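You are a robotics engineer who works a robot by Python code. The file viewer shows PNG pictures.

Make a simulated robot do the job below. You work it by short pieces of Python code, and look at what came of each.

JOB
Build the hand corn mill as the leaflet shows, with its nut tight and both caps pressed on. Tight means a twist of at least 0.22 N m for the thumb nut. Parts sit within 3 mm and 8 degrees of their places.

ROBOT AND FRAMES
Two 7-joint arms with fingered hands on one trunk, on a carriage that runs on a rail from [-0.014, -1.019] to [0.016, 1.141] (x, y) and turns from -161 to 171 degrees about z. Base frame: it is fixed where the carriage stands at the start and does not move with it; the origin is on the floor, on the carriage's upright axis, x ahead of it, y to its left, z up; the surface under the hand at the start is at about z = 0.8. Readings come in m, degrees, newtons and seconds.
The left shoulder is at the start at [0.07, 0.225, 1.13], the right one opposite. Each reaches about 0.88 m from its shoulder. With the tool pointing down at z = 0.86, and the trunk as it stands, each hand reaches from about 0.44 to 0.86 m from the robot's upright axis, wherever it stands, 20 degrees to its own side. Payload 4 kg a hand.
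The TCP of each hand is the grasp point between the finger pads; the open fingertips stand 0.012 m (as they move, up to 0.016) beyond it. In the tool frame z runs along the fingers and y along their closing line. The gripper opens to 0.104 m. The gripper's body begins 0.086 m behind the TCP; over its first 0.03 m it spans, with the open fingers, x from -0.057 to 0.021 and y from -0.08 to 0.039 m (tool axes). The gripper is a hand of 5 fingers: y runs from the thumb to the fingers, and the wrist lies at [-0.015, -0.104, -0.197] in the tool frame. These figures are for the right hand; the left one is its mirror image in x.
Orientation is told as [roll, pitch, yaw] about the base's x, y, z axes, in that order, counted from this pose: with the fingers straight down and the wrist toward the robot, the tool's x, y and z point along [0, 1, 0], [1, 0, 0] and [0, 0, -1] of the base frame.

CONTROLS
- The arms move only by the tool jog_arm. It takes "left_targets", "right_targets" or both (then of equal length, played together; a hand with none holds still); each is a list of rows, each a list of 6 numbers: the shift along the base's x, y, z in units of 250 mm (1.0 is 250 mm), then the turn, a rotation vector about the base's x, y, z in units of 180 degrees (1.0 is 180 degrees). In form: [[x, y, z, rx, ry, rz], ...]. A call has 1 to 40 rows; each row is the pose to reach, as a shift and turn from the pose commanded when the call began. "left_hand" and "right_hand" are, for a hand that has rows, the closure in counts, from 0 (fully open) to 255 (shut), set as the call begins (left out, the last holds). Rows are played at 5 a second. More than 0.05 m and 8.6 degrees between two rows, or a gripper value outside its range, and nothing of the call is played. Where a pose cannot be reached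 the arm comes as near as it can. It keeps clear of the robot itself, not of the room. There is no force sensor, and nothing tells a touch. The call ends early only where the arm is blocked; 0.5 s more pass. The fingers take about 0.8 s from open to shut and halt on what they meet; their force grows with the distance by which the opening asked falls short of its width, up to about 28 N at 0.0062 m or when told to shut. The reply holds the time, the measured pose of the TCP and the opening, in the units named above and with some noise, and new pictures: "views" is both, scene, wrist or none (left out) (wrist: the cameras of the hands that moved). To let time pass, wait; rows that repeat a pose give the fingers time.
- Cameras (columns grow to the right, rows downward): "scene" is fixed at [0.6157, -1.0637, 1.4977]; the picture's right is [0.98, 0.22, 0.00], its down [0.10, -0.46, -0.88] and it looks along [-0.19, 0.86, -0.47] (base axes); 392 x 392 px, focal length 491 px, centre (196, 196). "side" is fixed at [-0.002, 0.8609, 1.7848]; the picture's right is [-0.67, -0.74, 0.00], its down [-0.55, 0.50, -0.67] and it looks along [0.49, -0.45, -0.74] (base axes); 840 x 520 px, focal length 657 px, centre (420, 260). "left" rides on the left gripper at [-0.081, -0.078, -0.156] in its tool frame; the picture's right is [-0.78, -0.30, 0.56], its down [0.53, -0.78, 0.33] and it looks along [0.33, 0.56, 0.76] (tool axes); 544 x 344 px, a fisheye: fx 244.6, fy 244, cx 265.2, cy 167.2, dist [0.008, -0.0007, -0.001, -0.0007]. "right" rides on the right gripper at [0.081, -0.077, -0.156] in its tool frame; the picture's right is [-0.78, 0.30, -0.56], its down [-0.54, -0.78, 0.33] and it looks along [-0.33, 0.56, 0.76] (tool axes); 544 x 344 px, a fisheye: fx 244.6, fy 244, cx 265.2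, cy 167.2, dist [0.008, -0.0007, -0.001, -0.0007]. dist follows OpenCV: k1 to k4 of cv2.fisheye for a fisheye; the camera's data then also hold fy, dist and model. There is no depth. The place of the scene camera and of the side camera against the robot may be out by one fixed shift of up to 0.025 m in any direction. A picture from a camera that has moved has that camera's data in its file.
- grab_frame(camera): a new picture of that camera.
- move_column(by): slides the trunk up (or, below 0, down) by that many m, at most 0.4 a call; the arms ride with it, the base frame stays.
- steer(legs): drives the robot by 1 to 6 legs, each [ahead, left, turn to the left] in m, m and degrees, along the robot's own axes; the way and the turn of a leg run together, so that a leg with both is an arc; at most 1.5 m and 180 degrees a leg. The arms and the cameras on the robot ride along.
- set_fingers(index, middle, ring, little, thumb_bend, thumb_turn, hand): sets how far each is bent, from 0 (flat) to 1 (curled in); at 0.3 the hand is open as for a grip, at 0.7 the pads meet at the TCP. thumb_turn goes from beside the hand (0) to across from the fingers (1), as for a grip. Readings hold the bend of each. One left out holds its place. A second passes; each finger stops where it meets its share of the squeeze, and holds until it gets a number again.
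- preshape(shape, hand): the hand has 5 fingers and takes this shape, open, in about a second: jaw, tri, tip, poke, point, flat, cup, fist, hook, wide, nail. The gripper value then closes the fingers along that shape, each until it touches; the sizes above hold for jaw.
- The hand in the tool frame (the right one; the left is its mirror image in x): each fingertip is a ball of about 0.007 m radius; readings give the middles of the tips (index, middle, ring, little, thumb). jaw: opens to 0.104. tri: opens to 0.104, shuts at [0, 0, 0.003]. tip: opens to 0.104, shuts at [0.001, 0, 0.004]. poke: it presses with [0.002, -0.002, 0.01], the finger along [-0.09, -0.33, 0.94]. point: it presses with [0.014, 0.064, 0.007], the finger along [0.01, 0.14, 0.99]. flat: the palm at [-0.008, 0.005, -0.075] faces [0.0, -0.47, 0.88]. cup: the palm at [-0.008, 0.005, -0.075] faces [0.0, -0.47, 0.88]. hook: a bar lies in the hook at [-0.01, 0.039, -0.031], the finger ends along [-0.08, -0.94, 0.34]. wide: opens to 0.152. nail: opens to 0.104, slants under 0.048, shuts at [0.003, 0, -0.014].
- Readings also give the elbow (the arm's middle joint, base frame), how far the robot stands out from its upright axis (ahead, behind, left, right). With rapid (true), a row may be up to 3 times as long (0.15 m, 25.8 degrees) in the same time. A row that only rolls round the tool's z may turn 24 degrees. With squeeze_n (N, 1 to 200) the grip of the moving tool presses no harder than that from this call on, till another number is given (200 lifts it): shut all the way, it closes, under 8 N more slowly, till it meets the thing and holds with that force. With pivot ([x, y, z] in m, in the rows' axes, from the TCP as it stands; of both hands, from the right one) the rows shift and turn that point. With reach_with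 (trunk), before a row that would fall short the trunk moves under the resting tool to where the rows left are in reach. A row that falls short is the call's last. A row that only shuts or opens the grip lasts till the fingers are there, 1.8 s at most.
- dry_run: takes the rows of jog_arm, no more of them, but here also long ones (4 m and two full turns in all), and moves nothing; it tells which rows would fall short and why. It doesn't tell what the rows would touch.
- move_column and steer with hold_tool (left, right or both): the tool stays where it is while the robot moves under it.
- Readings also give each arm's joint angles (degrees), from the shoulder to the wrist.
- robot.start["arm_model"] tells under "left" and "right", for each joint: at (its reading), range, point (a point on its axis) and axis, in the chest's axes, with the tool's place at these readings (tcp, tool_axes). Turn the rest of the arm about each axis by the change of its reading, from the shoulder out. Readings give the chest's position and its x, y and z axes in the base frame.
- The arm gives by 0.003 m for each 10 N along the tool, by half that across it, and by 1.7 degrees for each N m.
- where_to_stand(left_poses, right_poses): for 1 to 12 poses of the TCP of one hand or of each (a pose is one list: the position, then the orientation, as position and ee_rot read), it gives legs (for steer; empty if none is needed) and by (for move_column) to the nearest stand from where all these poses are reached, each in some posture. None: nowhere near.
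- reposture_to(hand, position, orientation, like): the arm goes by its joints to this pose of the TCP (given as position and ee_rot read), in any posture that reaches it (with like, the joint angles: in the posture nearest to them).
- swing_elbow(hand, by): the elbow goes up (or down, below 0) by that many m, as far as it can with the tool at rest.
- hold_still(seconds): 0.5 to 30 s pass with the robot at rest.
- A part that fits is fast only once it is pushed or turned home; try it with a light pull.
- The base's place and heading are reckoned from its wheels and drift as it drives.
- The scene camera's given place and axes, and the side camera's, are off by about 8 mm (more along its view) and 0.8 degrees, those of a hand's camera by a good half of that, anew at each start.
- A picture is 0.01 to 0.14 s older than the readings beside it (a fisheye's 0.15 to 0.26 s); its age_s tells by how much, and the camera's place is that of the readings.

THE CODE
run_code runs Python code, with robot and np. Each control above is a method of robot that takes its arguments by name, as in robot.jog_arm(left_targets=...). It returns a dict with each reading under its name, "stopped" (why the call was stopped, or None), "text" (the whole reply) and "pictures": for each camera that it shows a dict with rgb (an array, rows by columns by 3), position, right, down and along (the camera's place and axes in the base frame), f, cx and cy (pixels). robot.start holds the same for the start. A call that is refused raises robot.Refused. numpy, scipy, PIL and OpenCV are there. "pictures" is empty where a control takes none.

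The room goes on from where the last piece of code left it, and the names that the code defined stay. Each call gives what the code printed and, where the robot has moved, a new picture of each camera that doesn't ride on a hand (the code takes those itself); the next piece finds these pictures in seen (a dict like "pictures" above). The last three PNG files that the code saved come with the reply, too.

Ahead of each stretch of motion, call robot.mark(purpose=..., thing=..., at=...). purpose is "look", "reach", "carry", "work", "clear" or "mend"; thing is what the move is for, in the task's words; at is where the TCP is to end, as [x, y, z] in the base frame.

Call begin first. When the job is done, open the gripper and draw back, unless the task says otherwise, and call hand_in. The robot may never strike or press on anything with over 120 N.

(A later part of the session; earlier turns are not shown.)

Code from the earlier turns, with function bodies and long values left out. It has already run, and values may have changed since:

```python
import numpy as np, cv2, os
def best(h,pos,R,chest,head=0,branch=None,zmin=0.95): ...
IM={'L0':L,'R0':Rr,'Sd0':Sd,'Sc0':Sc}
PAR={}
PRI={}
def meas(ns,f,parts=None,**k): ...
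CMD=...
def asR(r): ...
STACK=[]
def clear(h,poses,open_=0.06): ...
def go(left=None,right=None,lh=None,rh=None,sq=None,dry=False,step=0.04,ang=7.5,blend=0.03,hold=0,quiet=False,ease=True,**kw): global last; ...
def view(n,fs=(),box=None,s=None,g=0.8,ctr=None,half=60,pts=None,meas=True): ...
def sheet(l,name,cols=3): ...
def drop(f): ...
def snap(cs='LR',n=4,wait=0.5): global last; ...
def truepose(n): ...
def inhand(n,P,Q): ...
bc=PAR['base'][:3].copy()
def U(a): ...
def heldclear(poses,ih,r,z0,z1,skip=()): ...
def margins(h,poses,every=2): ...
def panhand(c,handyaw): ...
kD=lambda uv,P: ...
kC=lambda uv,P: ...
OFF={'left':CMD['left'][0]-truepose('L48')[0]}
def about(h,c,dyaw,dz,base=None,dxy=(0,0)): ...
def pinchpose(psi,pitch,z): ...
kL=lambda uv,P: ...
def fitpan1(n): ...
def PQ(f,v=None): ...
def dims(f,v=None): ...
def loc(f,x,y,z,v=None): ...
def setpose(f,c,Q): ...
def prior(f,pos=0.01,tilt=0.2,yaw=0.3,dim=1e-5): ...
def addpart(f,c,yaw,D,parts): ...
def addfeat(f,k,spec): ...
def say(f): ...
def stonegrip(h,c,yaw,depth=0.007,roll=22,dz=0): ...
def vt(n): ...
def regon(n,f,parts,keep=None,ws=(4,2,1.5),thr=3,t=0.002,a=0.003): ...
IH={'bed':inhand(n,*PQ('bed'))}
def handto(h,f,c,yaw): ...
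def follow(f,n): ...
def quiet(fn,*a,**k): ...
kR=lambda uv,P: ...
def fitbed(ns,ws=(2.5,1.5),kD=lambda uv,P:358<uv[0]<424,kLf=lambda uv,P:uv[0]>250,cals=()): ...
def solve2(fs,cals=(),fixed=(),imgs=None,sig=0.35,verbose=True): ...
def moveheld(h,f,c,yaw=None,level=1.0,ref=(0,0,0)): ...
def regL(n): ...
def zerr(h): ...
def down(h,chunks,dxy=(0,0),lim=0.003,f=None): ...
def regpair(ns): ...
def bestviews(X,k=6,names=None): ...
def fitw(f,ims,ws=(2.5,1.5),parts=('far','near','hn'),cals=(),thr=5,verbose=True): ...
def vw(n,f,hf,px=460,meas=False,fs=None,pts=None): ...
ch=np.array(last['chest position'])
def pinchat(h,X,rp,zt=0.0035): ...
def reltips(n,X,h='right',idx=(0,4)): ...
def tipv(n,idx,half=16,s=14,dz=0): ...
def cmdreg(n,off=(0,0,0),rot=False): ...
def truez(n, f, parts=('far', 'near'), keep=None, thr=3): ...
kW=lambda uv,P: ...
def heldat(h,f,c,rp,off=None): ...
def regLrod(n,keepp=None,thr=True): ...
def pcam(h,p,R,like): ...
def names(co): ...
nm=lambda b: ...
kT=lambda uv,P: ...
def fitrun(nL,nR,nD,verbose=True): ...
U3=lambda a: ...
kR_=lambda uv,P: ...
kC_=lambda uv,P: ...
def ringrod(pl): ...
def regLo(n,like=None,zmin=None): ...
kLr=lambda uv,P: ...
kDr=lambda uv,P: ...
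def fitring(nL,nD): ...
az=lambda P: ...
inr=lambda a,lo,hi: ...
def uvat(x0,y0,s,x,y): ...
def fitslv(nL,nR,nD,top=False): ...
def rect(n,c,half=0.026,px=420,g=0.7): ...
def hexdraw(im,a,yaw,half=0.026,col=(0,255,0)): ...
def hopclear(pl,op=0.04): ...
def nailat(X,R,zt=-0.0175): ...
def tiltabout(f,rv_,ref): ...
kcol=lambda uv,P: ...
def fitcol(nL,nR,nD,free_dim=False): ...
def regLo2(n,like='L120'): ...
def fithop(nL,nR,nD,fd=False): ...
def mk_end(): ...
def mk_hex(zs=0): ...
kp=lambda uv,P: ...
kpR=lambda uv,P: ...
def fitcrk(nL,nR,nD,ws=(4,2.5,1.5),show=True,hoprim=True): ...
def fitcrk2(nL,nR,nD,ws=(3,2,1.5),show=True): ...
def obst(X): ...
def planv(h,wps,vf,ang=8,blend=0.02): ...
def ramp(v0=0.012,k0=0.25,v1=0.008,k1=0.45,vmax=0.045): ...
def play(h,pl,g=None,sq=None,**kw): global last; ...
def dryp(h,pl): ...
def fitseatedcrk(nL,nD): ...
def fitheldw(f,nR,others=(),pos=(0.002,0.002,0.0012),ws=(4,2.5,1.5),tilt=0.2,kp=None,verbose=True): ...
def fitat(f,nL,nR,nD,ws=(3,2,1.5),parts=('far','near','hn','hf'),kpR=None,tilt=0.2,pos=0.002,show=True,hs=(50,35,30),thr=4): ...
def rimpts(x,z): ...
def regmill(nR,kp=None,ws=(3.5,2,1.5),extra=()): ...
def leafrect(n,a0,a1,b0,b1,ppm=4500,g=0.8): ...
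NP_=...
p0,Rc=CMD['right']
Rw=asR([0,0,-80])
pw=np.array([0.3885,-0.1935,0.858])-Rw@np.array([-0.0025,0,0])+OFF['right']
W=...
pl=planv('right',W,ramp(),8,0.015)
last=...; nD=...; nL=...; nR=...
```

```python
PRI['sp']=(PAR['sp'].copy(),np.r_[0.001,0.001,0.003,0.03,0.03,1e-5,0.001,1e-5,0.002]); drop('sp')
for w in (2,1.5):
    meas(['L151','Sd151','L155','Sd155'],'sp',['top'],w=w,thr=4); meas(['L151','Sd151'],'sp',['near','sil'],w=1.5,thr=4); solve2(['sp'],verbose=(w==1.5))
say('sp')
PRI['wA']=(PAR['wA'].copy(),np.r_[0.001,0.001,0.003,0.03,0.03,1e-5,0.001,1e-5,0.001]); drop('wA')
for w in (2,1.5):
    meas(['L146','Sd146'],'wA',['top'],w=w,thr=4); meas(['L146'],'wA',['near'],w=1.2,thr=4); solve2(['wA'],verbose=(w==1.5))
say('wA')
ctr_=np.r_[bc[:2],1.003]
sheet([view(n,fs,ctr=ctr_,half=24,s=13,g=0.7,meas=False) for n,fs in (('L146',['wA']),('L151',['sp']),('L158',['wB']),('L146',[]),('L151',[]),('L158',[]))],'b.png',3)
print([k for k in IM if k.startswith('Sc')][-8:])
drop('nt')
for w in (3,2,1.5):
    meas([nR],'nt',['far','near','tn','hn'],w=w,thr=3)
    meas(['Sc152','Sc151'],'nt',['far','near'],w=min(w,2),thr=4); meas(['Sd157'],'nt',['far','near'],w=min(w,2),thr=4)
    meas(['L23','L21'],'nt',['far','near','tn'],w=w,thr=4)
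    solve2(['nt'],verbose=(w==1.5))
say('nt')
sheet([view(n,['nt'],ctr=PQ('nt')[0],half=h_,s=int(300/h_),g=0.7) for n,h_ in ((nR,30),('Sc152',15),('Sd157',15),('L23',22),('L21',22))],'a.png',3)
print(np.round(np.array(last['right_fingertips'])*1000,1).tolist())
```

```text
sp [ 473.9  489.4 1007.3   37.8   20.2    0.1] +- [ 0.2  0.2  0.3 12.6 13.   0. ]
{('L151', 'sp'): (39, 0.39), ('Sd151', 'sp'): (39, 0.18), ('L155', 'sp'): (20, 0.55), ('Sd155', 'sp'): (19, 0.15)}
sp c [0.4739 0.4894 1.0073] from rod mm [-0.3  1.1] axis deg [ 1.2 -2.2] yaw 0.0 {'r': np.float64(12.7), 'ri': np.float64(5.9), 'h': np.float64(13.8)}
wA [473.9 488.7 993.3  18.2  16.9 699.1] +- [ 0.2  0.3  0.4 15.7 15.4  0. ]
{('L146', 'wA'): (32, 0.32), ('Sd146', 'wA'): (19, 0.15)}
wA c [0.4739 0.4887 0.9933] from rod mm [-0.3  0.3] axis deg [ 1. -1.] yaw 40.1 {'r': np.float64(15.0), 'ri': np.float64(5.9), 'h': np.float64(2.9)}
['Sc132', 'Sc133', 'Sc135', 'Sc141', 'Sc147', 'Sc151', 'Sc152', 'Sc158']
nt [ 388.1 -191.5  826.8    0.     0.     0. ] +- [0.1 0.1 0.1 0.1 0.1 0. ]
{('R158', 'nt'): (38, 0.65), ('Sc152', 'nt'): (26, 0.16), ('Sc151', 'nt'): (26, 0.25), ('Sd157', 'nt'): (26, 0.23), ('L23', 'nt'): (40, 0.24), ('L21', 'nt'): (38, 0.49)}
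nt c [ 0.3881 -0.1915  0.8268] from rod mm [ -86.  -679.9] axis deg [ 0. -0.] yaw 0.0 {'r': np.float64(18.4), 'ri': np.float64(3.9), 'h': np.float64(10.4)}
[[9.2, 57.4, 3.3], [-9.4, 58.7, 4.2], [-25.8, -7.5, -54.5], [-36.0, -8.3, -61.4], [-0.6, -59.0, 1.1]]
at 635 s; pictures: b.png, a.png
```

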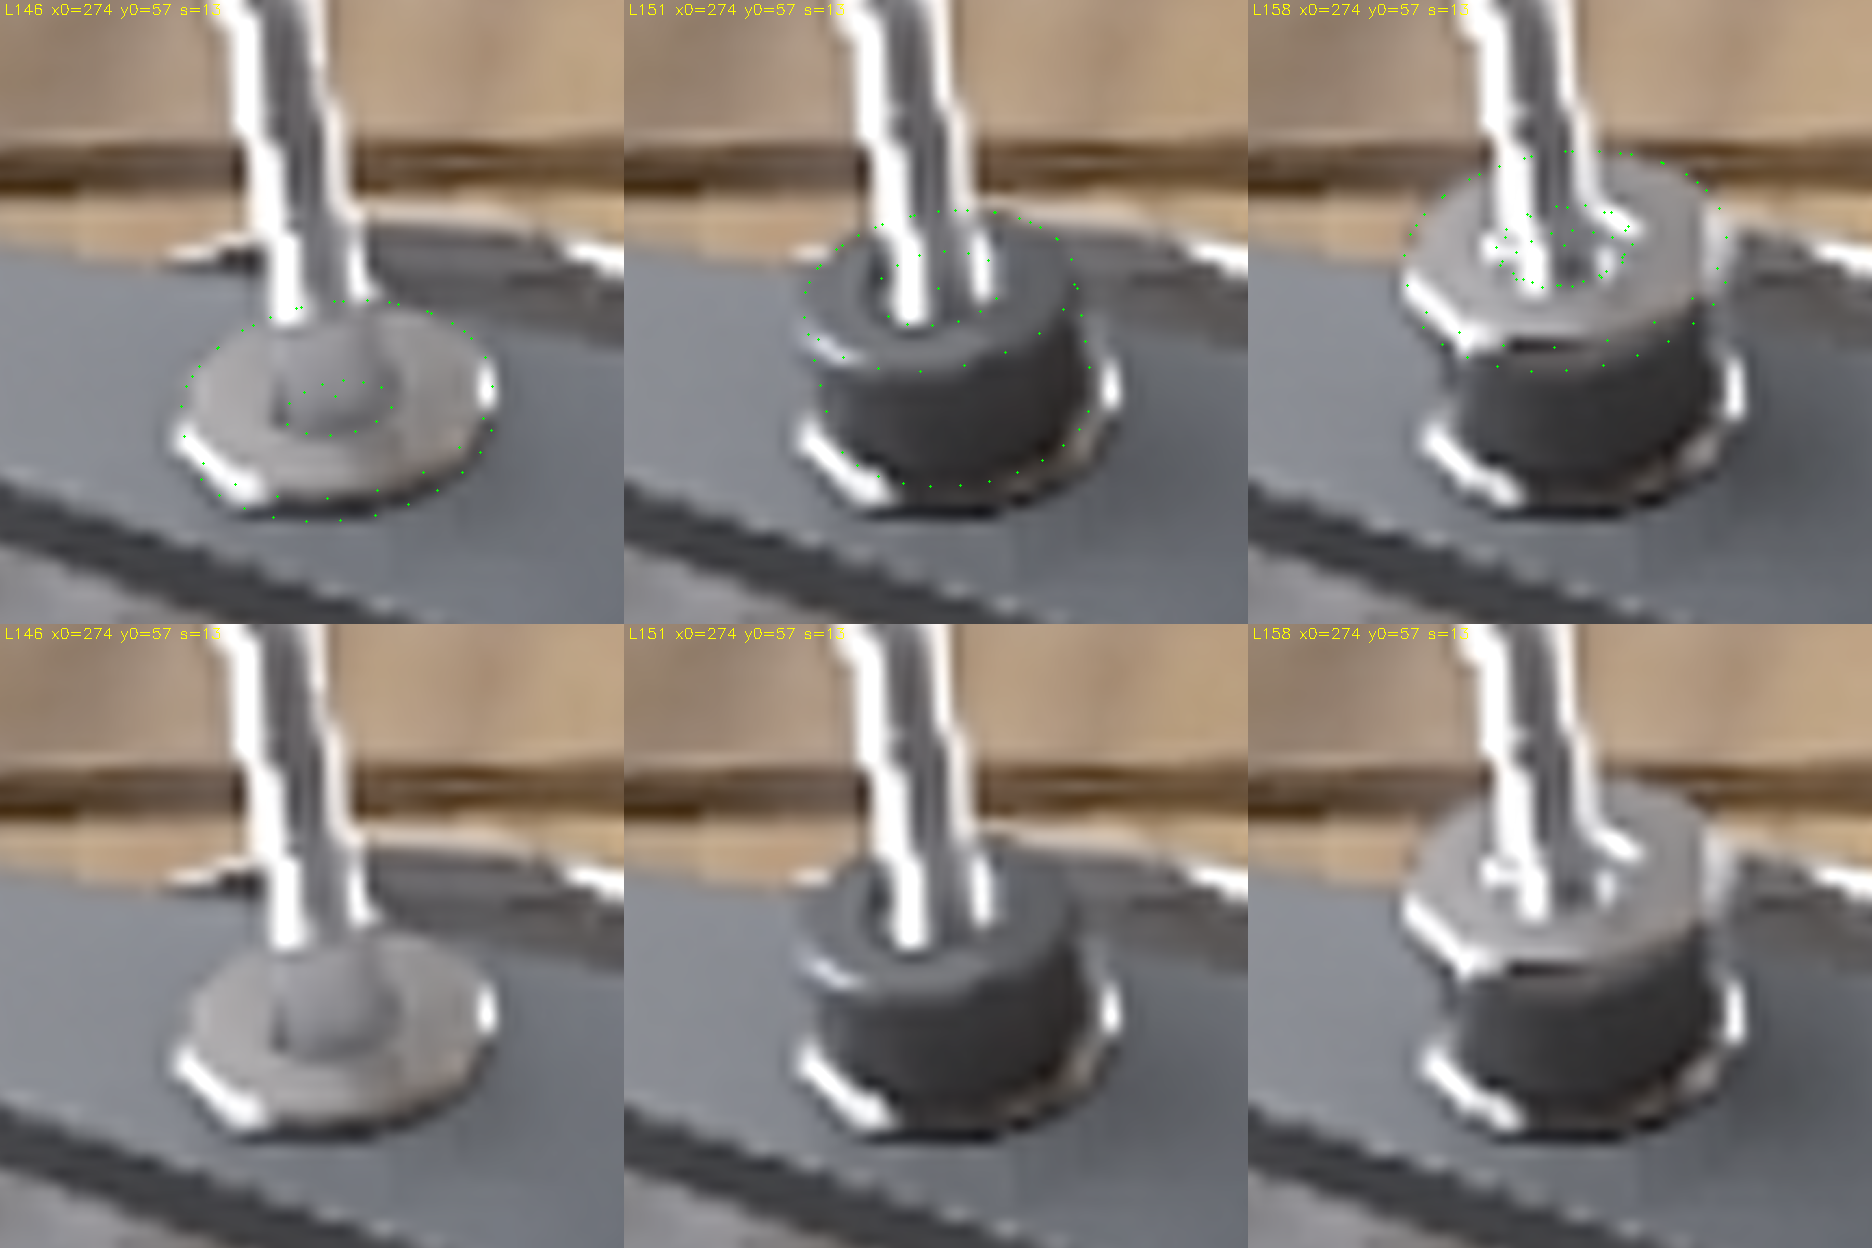

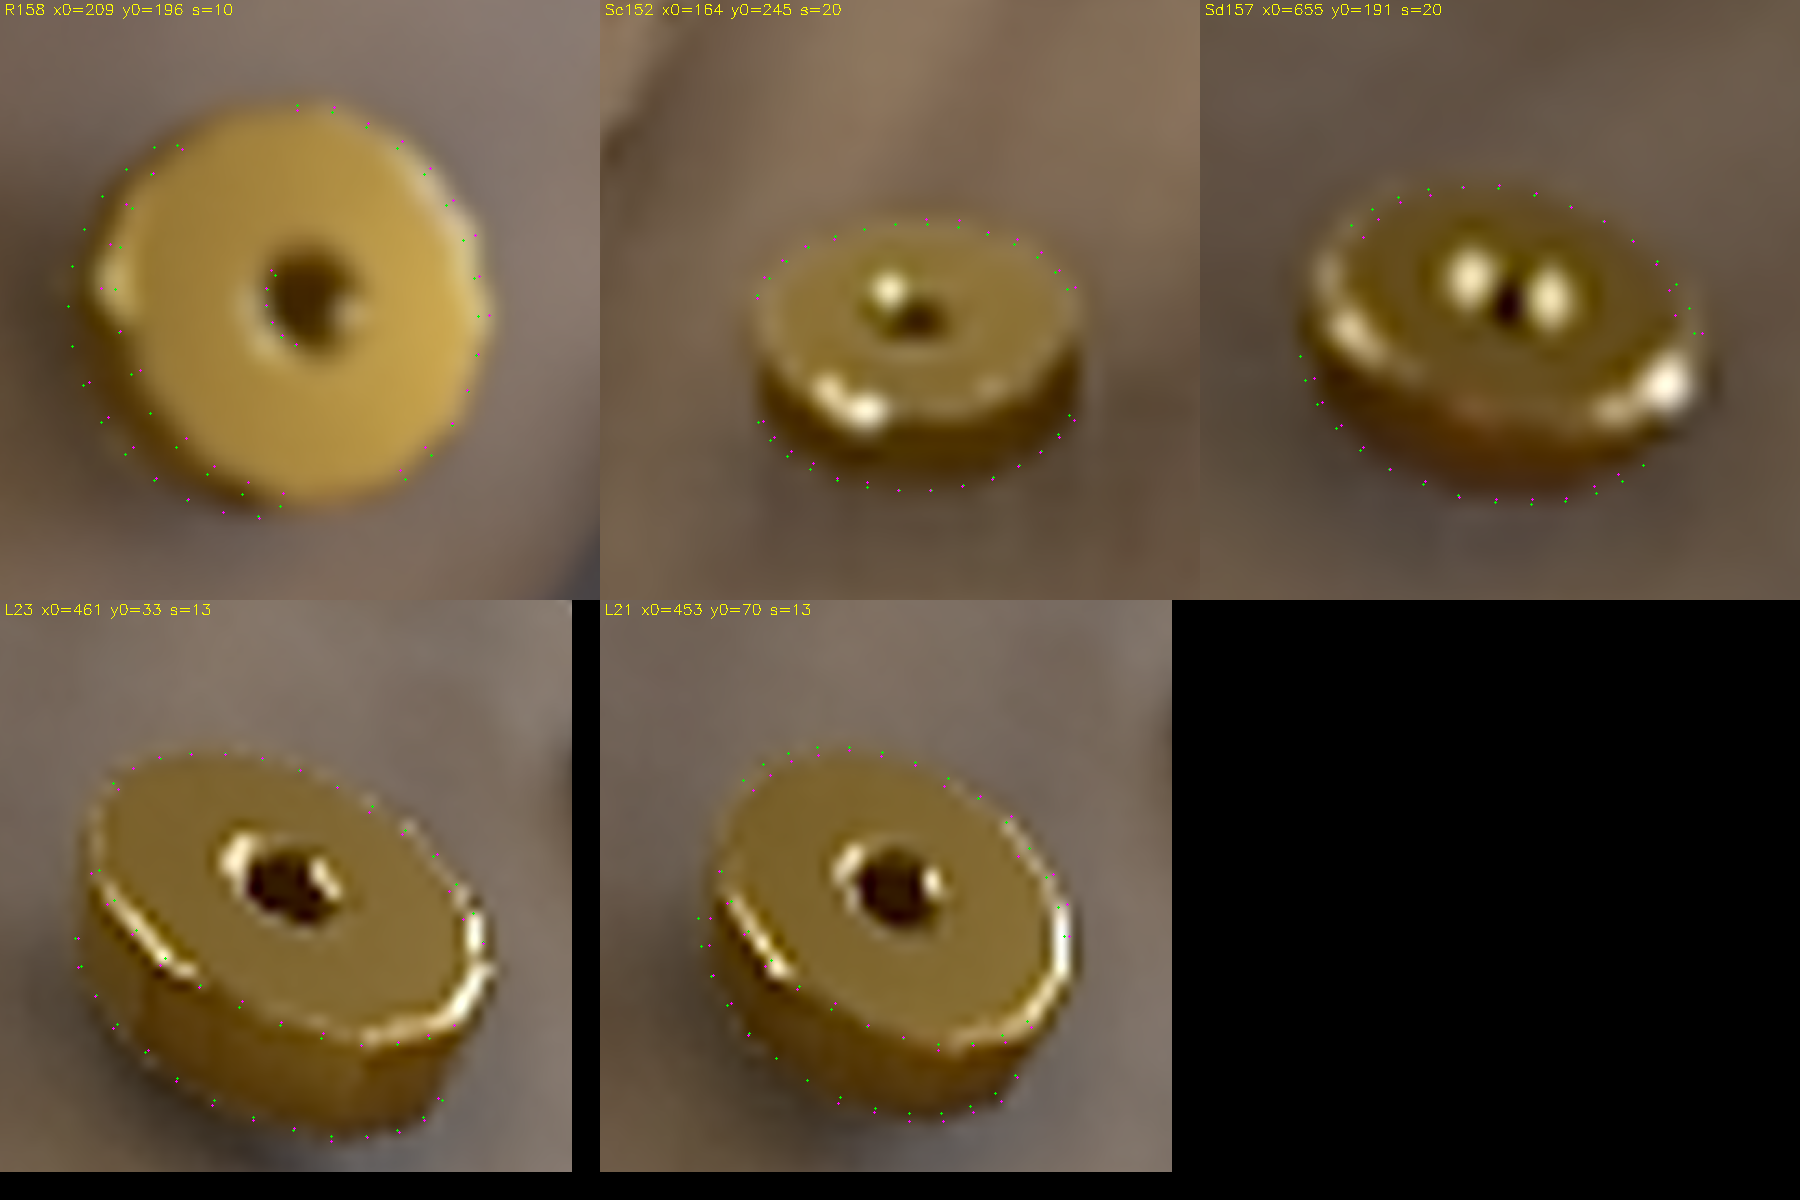

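```python
STACK[:]=[(0.071,0.892),(0.0565,0.9731),(0.015,1.0113)]
# hand relative to the nut from the hand camera alone
N0=PAR['nt'].copy(); drop('nt'); PRI['nt']=(N0.copy(),np.r_[0.004,0.004,1e-5,1e-5,1e-5,1e-5,1e-5,1e-5,1e-5])
for w in (2,1.5): meas([nR],'nt',['far','near','tn'],w=w,thr=3); solve2(['nt'],verbose=False)
say('nt'); p_,R_=truepose(nR); c_=PQ('nt')[0]; print(np.round((c_-p_)@R_*1000,1))
Rw=asR([0,0,-80]); tg=np.r_[c_[:2],0.822]-Rw@np.array([-0.0005,0,0])+OFF['right']; print(tg-CMD['right'][0])
go(right=[(tg+[0,0,0.022],Rw),(tg,Rw)],rh=120,step=0.007,blend=0.004)
print(zerr('right'),last['right_opening'],np.round(np.array(last['right_fingertips'])*1000,1)[[0,1,4]].tolist())
ns=snap('RC'); nR=ns[0]; cmdreg(nR,OFF['right']); drop('nt')
sheet([view(nR,['nt'],box=(190,140,320,290),s=6,g=0.6),view(ns[1],['nt'],ctr=c_,half=25,s=16,g=0.7)],'a.png',2)
```

```text
nt c [ 0.3884 -0.1926  0.8268] from rod mm [ -85.8 -681. ] axis deg [ 0. -0.] yaw 0.0 {'r': np.float64(18.4), 'ri': np.float64(3.9), 'h': np.float64(10.4)}
[-2.6 -0.8 31.2]
[-0.0021  0.0005 -0.036 ]
t 639.1 right pos [0.3889, -0.1912, 0.8222] err mm [0.  1.8 0.2] rot [0.3, 0.0, -80.0] open 0.0539 q [89.5, 76.2, -131.0, 116.8, -140.8, 79.9, -40.0]
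0.000200000000000089 0.0539 [[8.6, 33.6, 3.8], [-9.3, 34.2, 3.4], [0.2, -34.9, 2.6]]
R159 tcp from cam [ 0.3889 -0.1917  0.8216] [  0.31   0.14 -80.1 ] minus cmd mm [ 0.   1.4 -0.4]
at 640 s; pictures: scene, side, a.png
```

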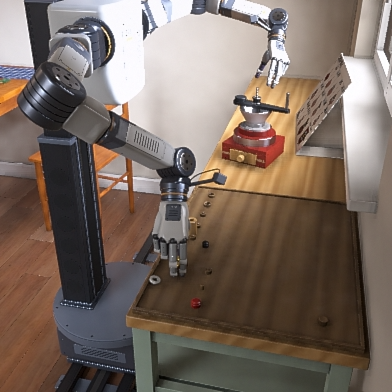

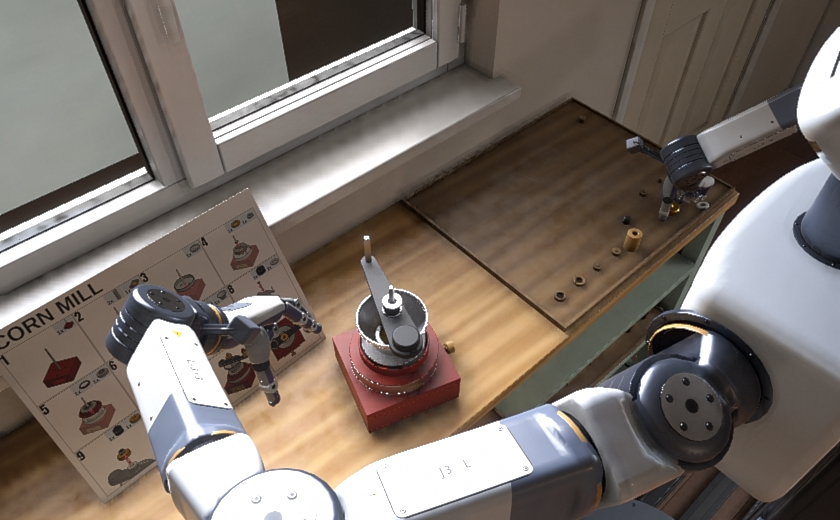

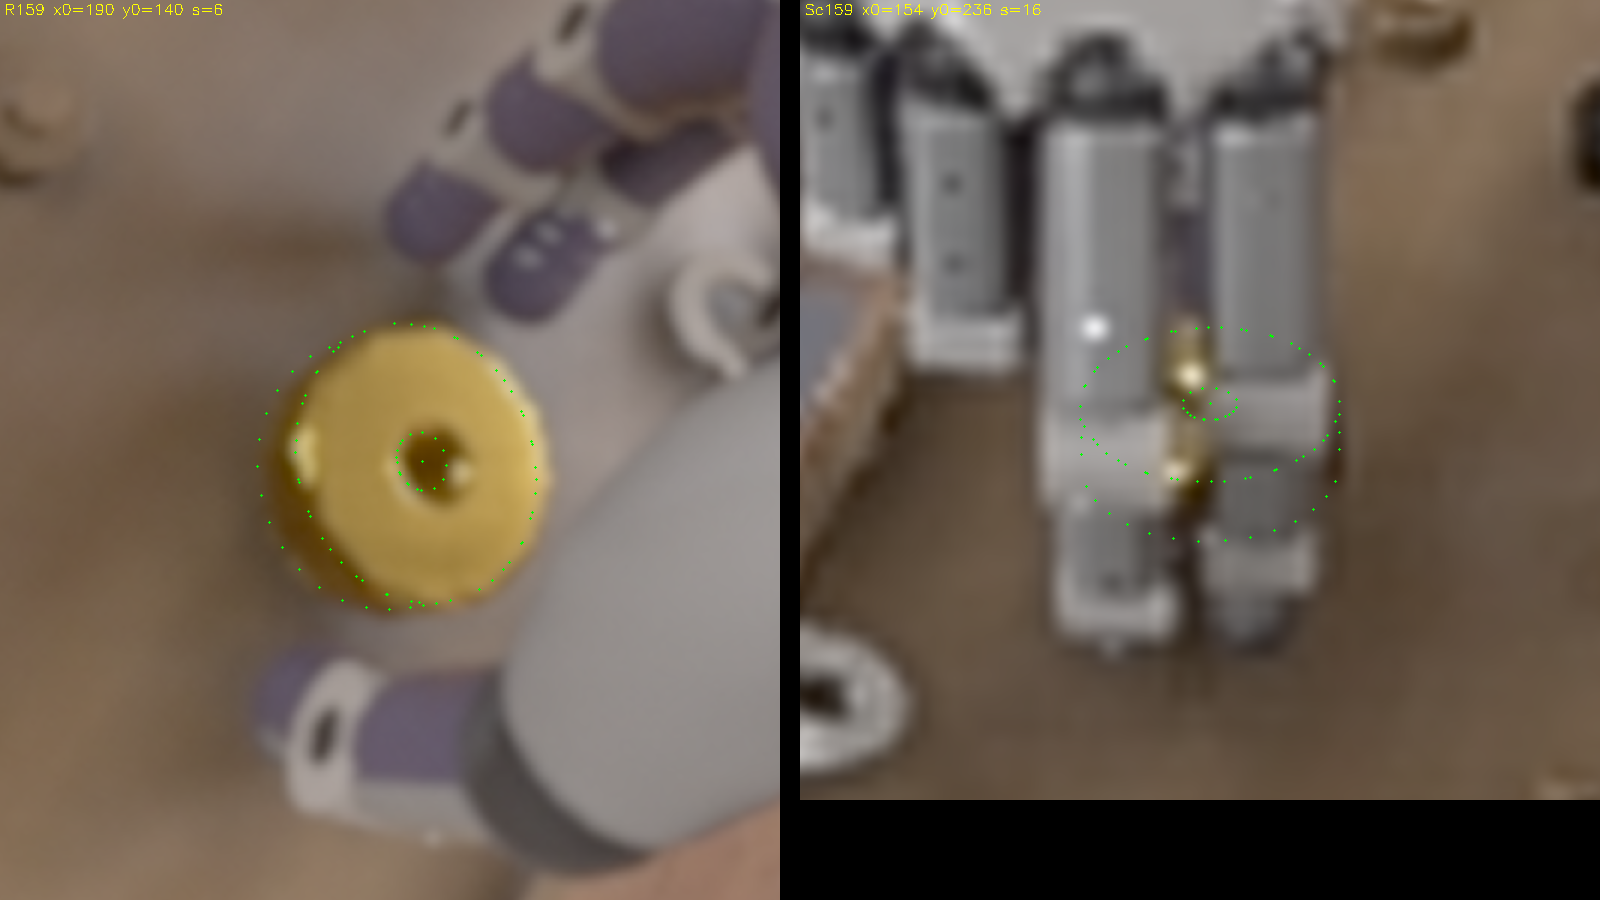

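```python
go(right=[(tg,None)],rh=255,sq=14,hold=0)
print(zerr('right'),last['right_opening'],np.round(np.array(last['right_fingertips'])*1000,1)[[0,1,4]].tolist())
ns=snap('R'); n0=ns[0]; cmdreg(n0,OFF['right'])
if 0.03<last['right_opening']<0.042:
    robot.mark(purpose='carry',thing='thumb nut',at=[0.474,0.488,1.05])
    go(right=[(tg+[0,0,0.022],None)],step=0.007)
    print(last['right_opening'],np.round(np.array(last['right_fingertips'])*1000,1)[[0,1,4]].tolist())
ns=snap('RCD'); nR,nD,nC=ns; cmdreg(nR,OFF['right'])
IH['nt']=inhand(n0,*PQ('nt')); follow('nt',nR)
sheet([view(n0,[],box=(190,140,320,290),s=6,g=0.6),view(nR,['nt'],box=(190,140,320,290),s=6,g=0.6),view(nC,['nt'],ctr=PQ('nt')[0],half=25,s=16,g=0.7),view(nD,['nt'],ctr=PQ('nt')[0],half=25,s=16,g=0.7)],'a.png',2)
```

```text
t 643.5 right pos [0.389, -0.1914, 0.8226] err mm [0.1 1.6 0.6] rot [0.3, 0.0, -80.0] open 0.0297 q [89.5, 76.2, -130.9, 116.8, -140.7, 80.0, -40.0]
0.0006000000000000449 0.0297 [[9.2, 18.8, 3.1], [-9.6, 19.3, 3.2], [0.2, -28.5, 3.3]]
R160 tcp from cam [ 0.3889 -0.1916  0.8214] [  0.3    0.14 -80.1 ] minus cmd mm [ 0.   1.5 -0.6]
R161 tcp from cam [ 0.3888 -0.1916  0.8215] [  0.3    0.14 -80.1 ] minus cmd mm [-0.1  1.5 -0.5]
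at 645 s; pictures: scene, side, a.png
```

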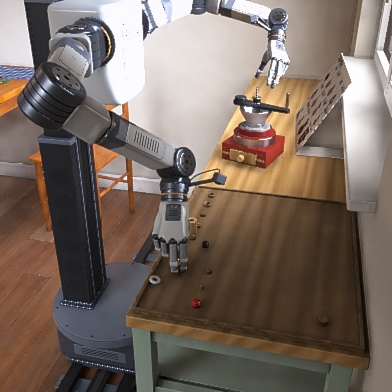

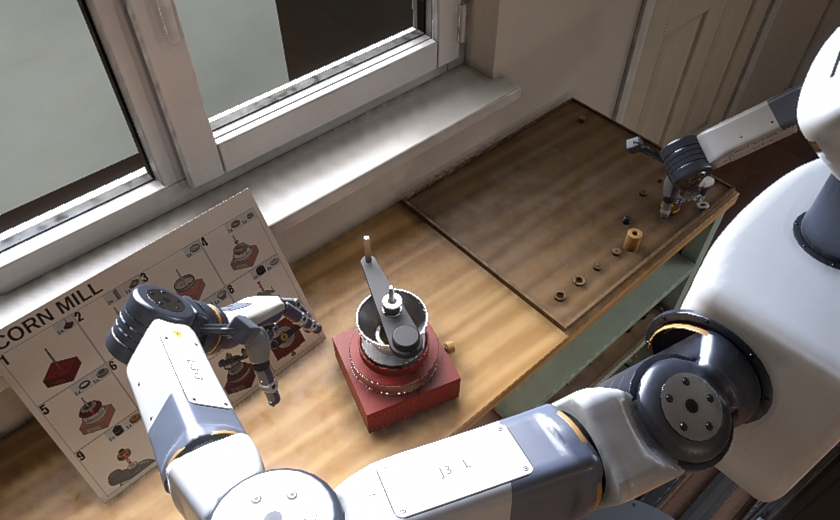

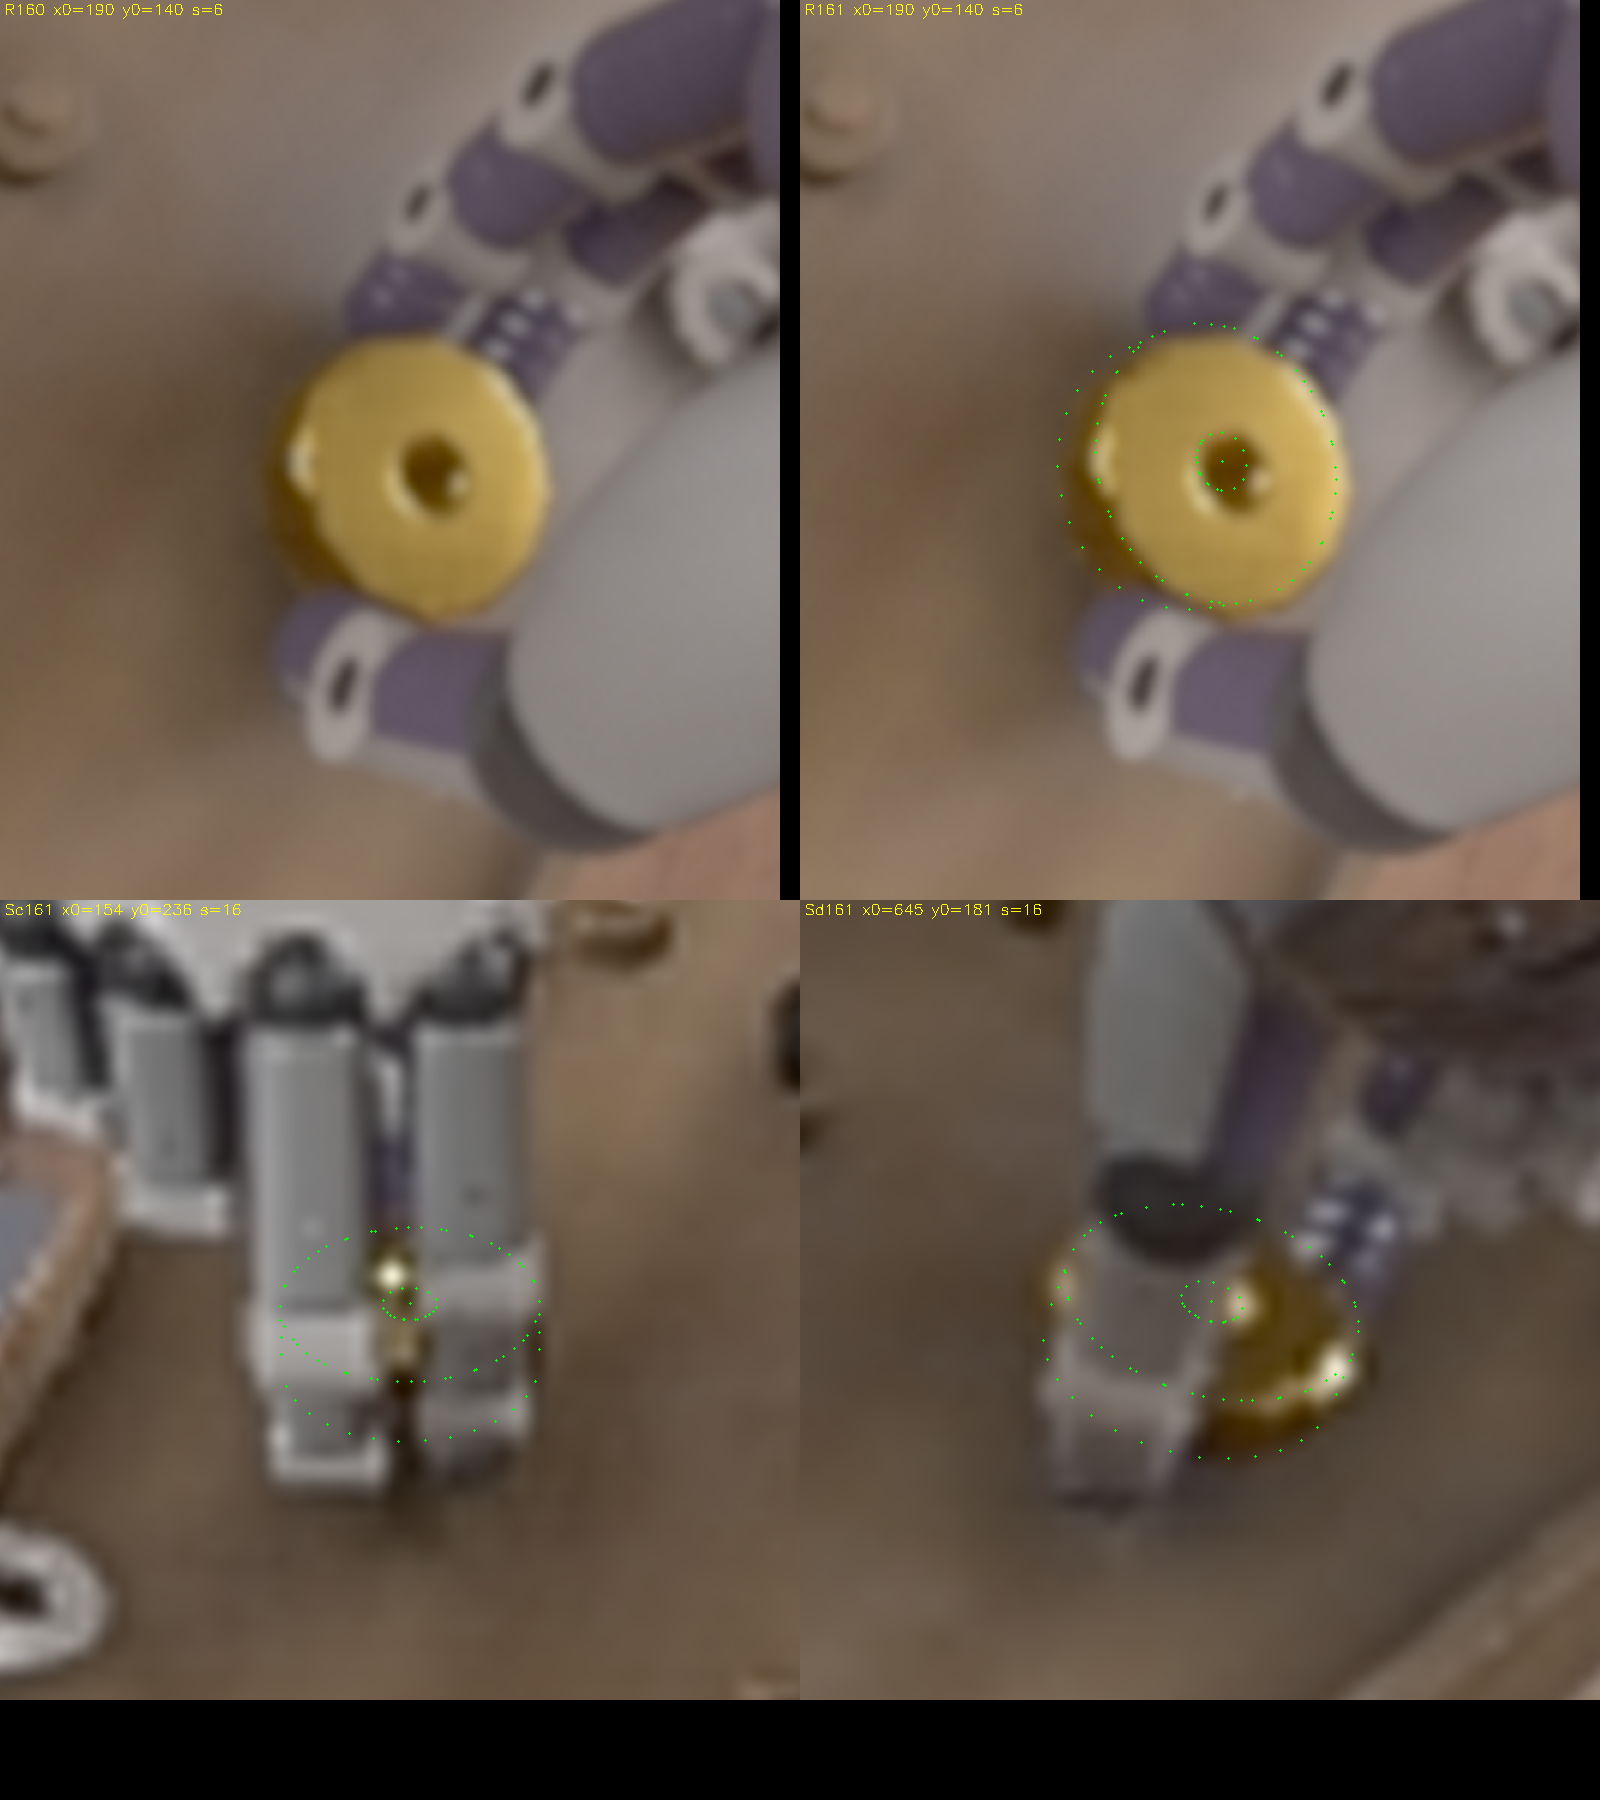

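```python
robot.mark(purpose='carry',thing='thumb nut',at=[0.474,0.488,1.05])
go(right=[(tg+[0,0,0.022],None)],step=0.007)
print(last['right_opening'],np.round(np.array(last['right_fingertips'])*1000,1)[[0,1,4]].tolist())
ns=snap('RCD'); nR,nD,nC=ns; cmdreg(nR,OFF['right'])
follow('nt',nR); prior('nt',[0.003,0.003,0.001],0.1,1e-5,1e-5)
kpN=lambda uv,P: not(uv[1]>236 and uv[0]<266)
for w in (3.5,2,1.5): meas([nR],'nt',['far','near','tn'],w=w,thr=3,keep=kpN); solve2(['nt'],verbose=False)
say('nt'); IH['nt']=inhand(nR,*PQ('nt')); print(np.round(IH['nt'][0]*1000,1),np.round(np.degrees(IH['nt'][1][:2,2]),1))
sheet([view(nR,['nt'],box=(190,140,320,290),s=6,g=0.6),view(nC,['nt'],ctr=PQ('nt')[0],half=25,s=16,g=0.7),view(nD,['nt'],ctr=PQ('nt')[0],half=25,s=16,g=0.7)],'a.png',2)
```

```text
t 646.5 right pos [0.3885, -0.1916, 0.8445] err mm [-0.4  1.4  0.5] rot [0.3, 0.0, -80.0] open 0.0268 q [92.0, 79.0, -129.3, 119.5, -139.5, 82.8, -43.2]
0.0268 [[9.2, 18.3, 3.7], [-9.5, 18.5, 3.7], [0.9, -26.6, 3.1]]
R162 tcp from cam [ 0.389  -0.1929  0.8449] [  0.18   0.12 -80.14] minus cmd mm [0.1 0.2 0.9]
nt c [ 0.3877 -0.1915  0.8491] from rod mm [ -86.5 -679.9] axis deg [5.1 3.4] yaw -0.0 {'r': np.float64(18.4), 'ri': np.float64(3.9), 'h': np.float64(10.4)}
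[-1.  -1.2 -5.1] [ 5.8 -2.6]
at 648 s; pictures: scene, side, a.png
```

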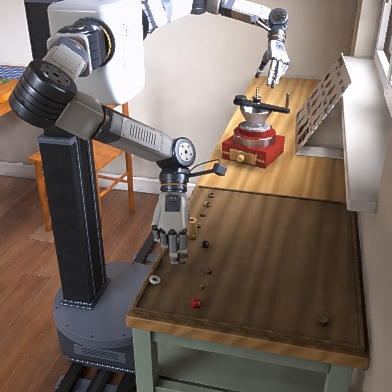

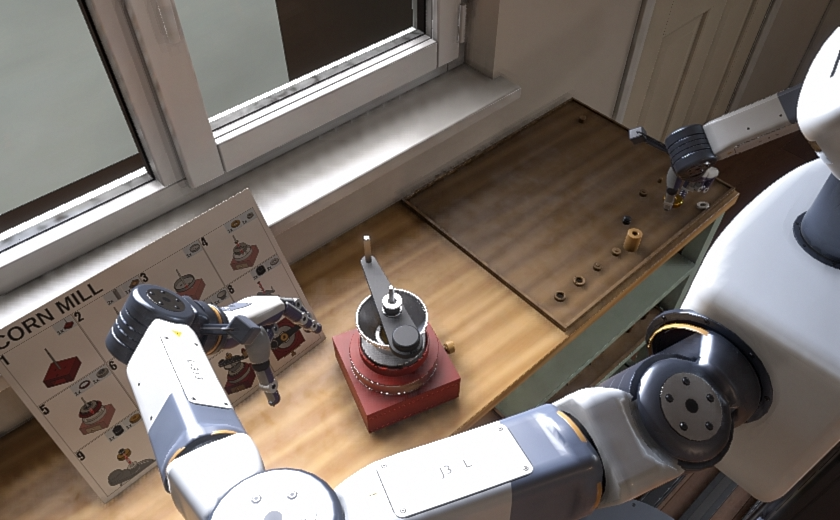

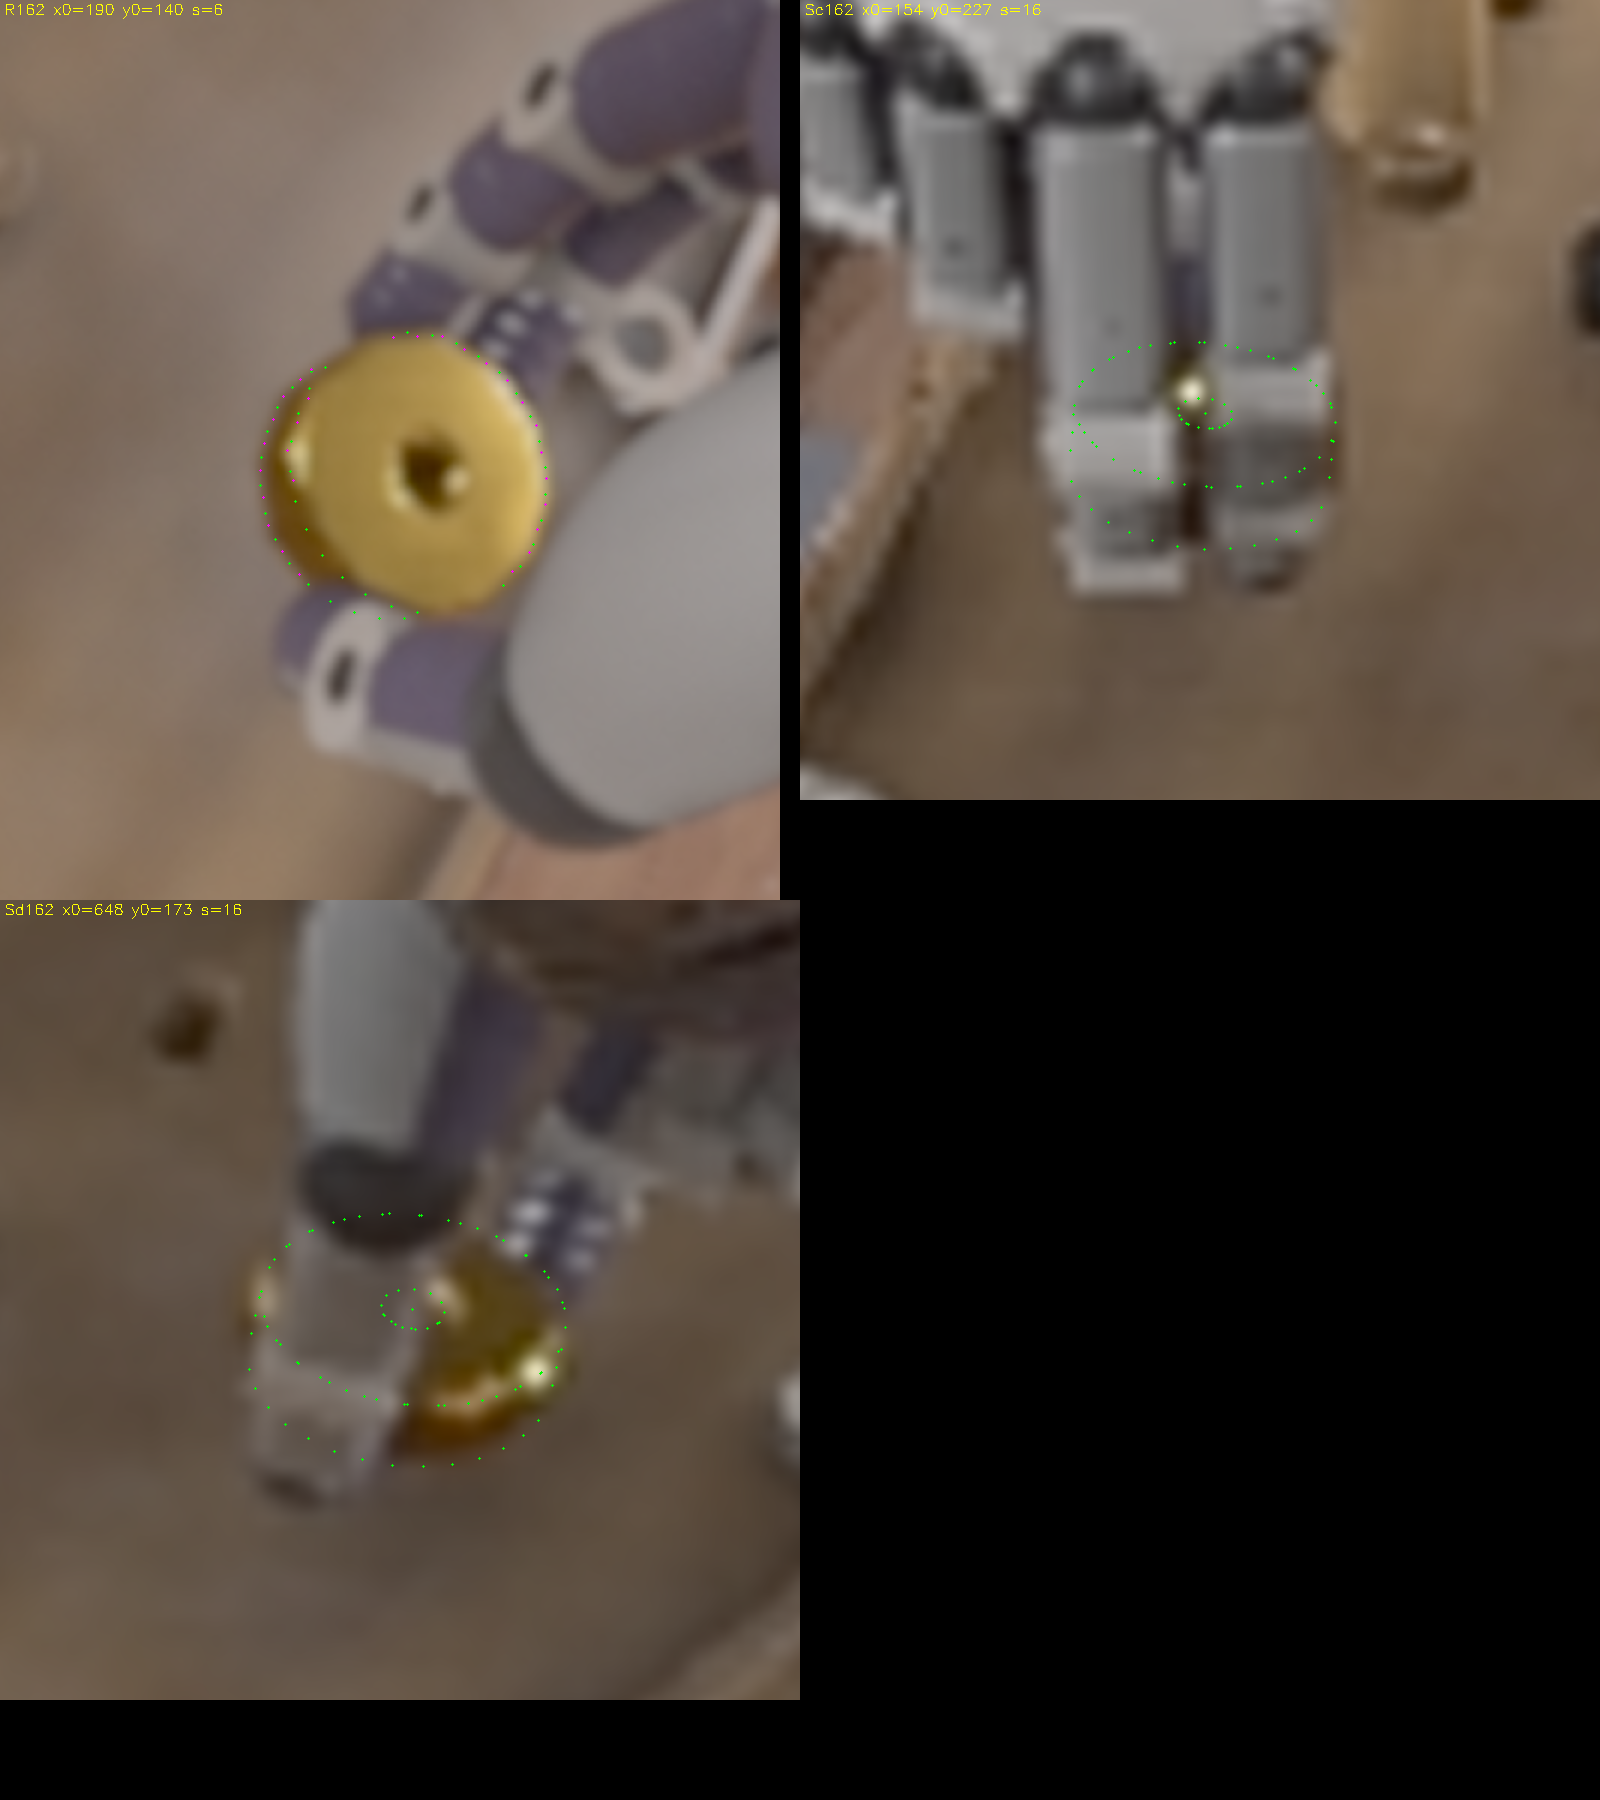

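```python
print(last['right_opening'],np.round(np.array(last['right_fingertips'])*1000,1)[[0,1,4]].tolist())
OFF['right']=np.array([0.0003,-0.0012,0.0])
pT,RT_=heldat('right','nt',np.r_[bc[:2],1.068],[0,0,70])
p0,Rc=CMD['right']
W=[(p0+[0.005,0.015,0.055],[0,0,-74]),(np.array([0.44,0.03,1.0]),[0,0,-40]),(np.array([0.47,0.28,1.08]),[0,0,25]),(pT+[0,-0.05,0.018],[0,0,62]),(pT+[0,0,0.006],RT_),(pT,RT_)]
pl=planv('right',W,ramp(0.018,0.25,0.006,0.3,0.045),8,0.025); print(len(pl),clear('right',pl,0.026),margins('right',pl))
print(heldclear(pl,IH['nt'],0.0184,-0.0104,0))
if dryp('right',pl+[(pT-[0,0,0.03],RT_),(pT-[0,0,0.047],RT_)]):
    ref_n=nR
    play('right',pl); print(last['right_opening'],np.round(np.array(last['right_fingertips'])*1000,1)[[0,1,4]].tolist())
    ns=snap('LRD'); nL,nR,nD=ns; regLo2(nL); cmdreg(nR,OFF['right']); follow('nt',nR); say('nt')
    sheet([view(nR,['nt','thr','crk','wB'],box=(120,120,340,320),s=4,g=0.7)]+[view(n,['nt','thr'],ctr=PQ('nt')[0],half=h_,s=int(840/2/h_),g=0.7) for n,h_ in zip((nL,nD),(40,30))],'a.png',2)
```

```text
0.0268 [[9.2, 18.3, 3.7], [-9.5, 18.5, 3.7], [0.9, -26.6, 3.1]]
26 {'rod': (0.017, 25, 23)} [20, 17, 10, 7, 6, 7, 10, 16, 23, 32, 30, 19, 14, 13]
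{'rod': (0.015, 25), 'stack2': (0.044, 25)}
28 rows: every row is in reach
right 
t 655.3 right pos [0.4749, 0.4912, 1.0635] err mm [0.9 2.6 0.6] rot [0.3, 0.2, 70.1] open 0.0264 q [97.4, 1.6, -92.8, 87.8, -94.1, 52.4, -159.9]
0.0264 [[9.8, 17.7, 3.9], [-9.7, 18.0, 3.0], [-0.8, -27.8, 3.3]]
L163 tcp from cam [0.4772 0.6561 1.0201] [-22.2   -0.47 -60.03] minus cmd mm [ 0.8 -1.4  0.1]
R163 tcp from cam [0.4744 0.4907 1.0619] [ 0.33  0.11 70.21] minus cmd mm [ 0.5  2.1 -1. ]
left picture moved (array([-0.21, -0.25]), 0.968) (array([ 0.01, -0.12]), 0.975)
nt c [0.4742 0.4884 1.068 ] from rod mm [0. 0.] axis deg [-6.  -0.5] yaw 150.3 {'r': np.float64(18.4), 'ri': np.float64(3.9), 'h': np.float64(10.4)}
at 656 s; pictures: scene, side, a.png
```

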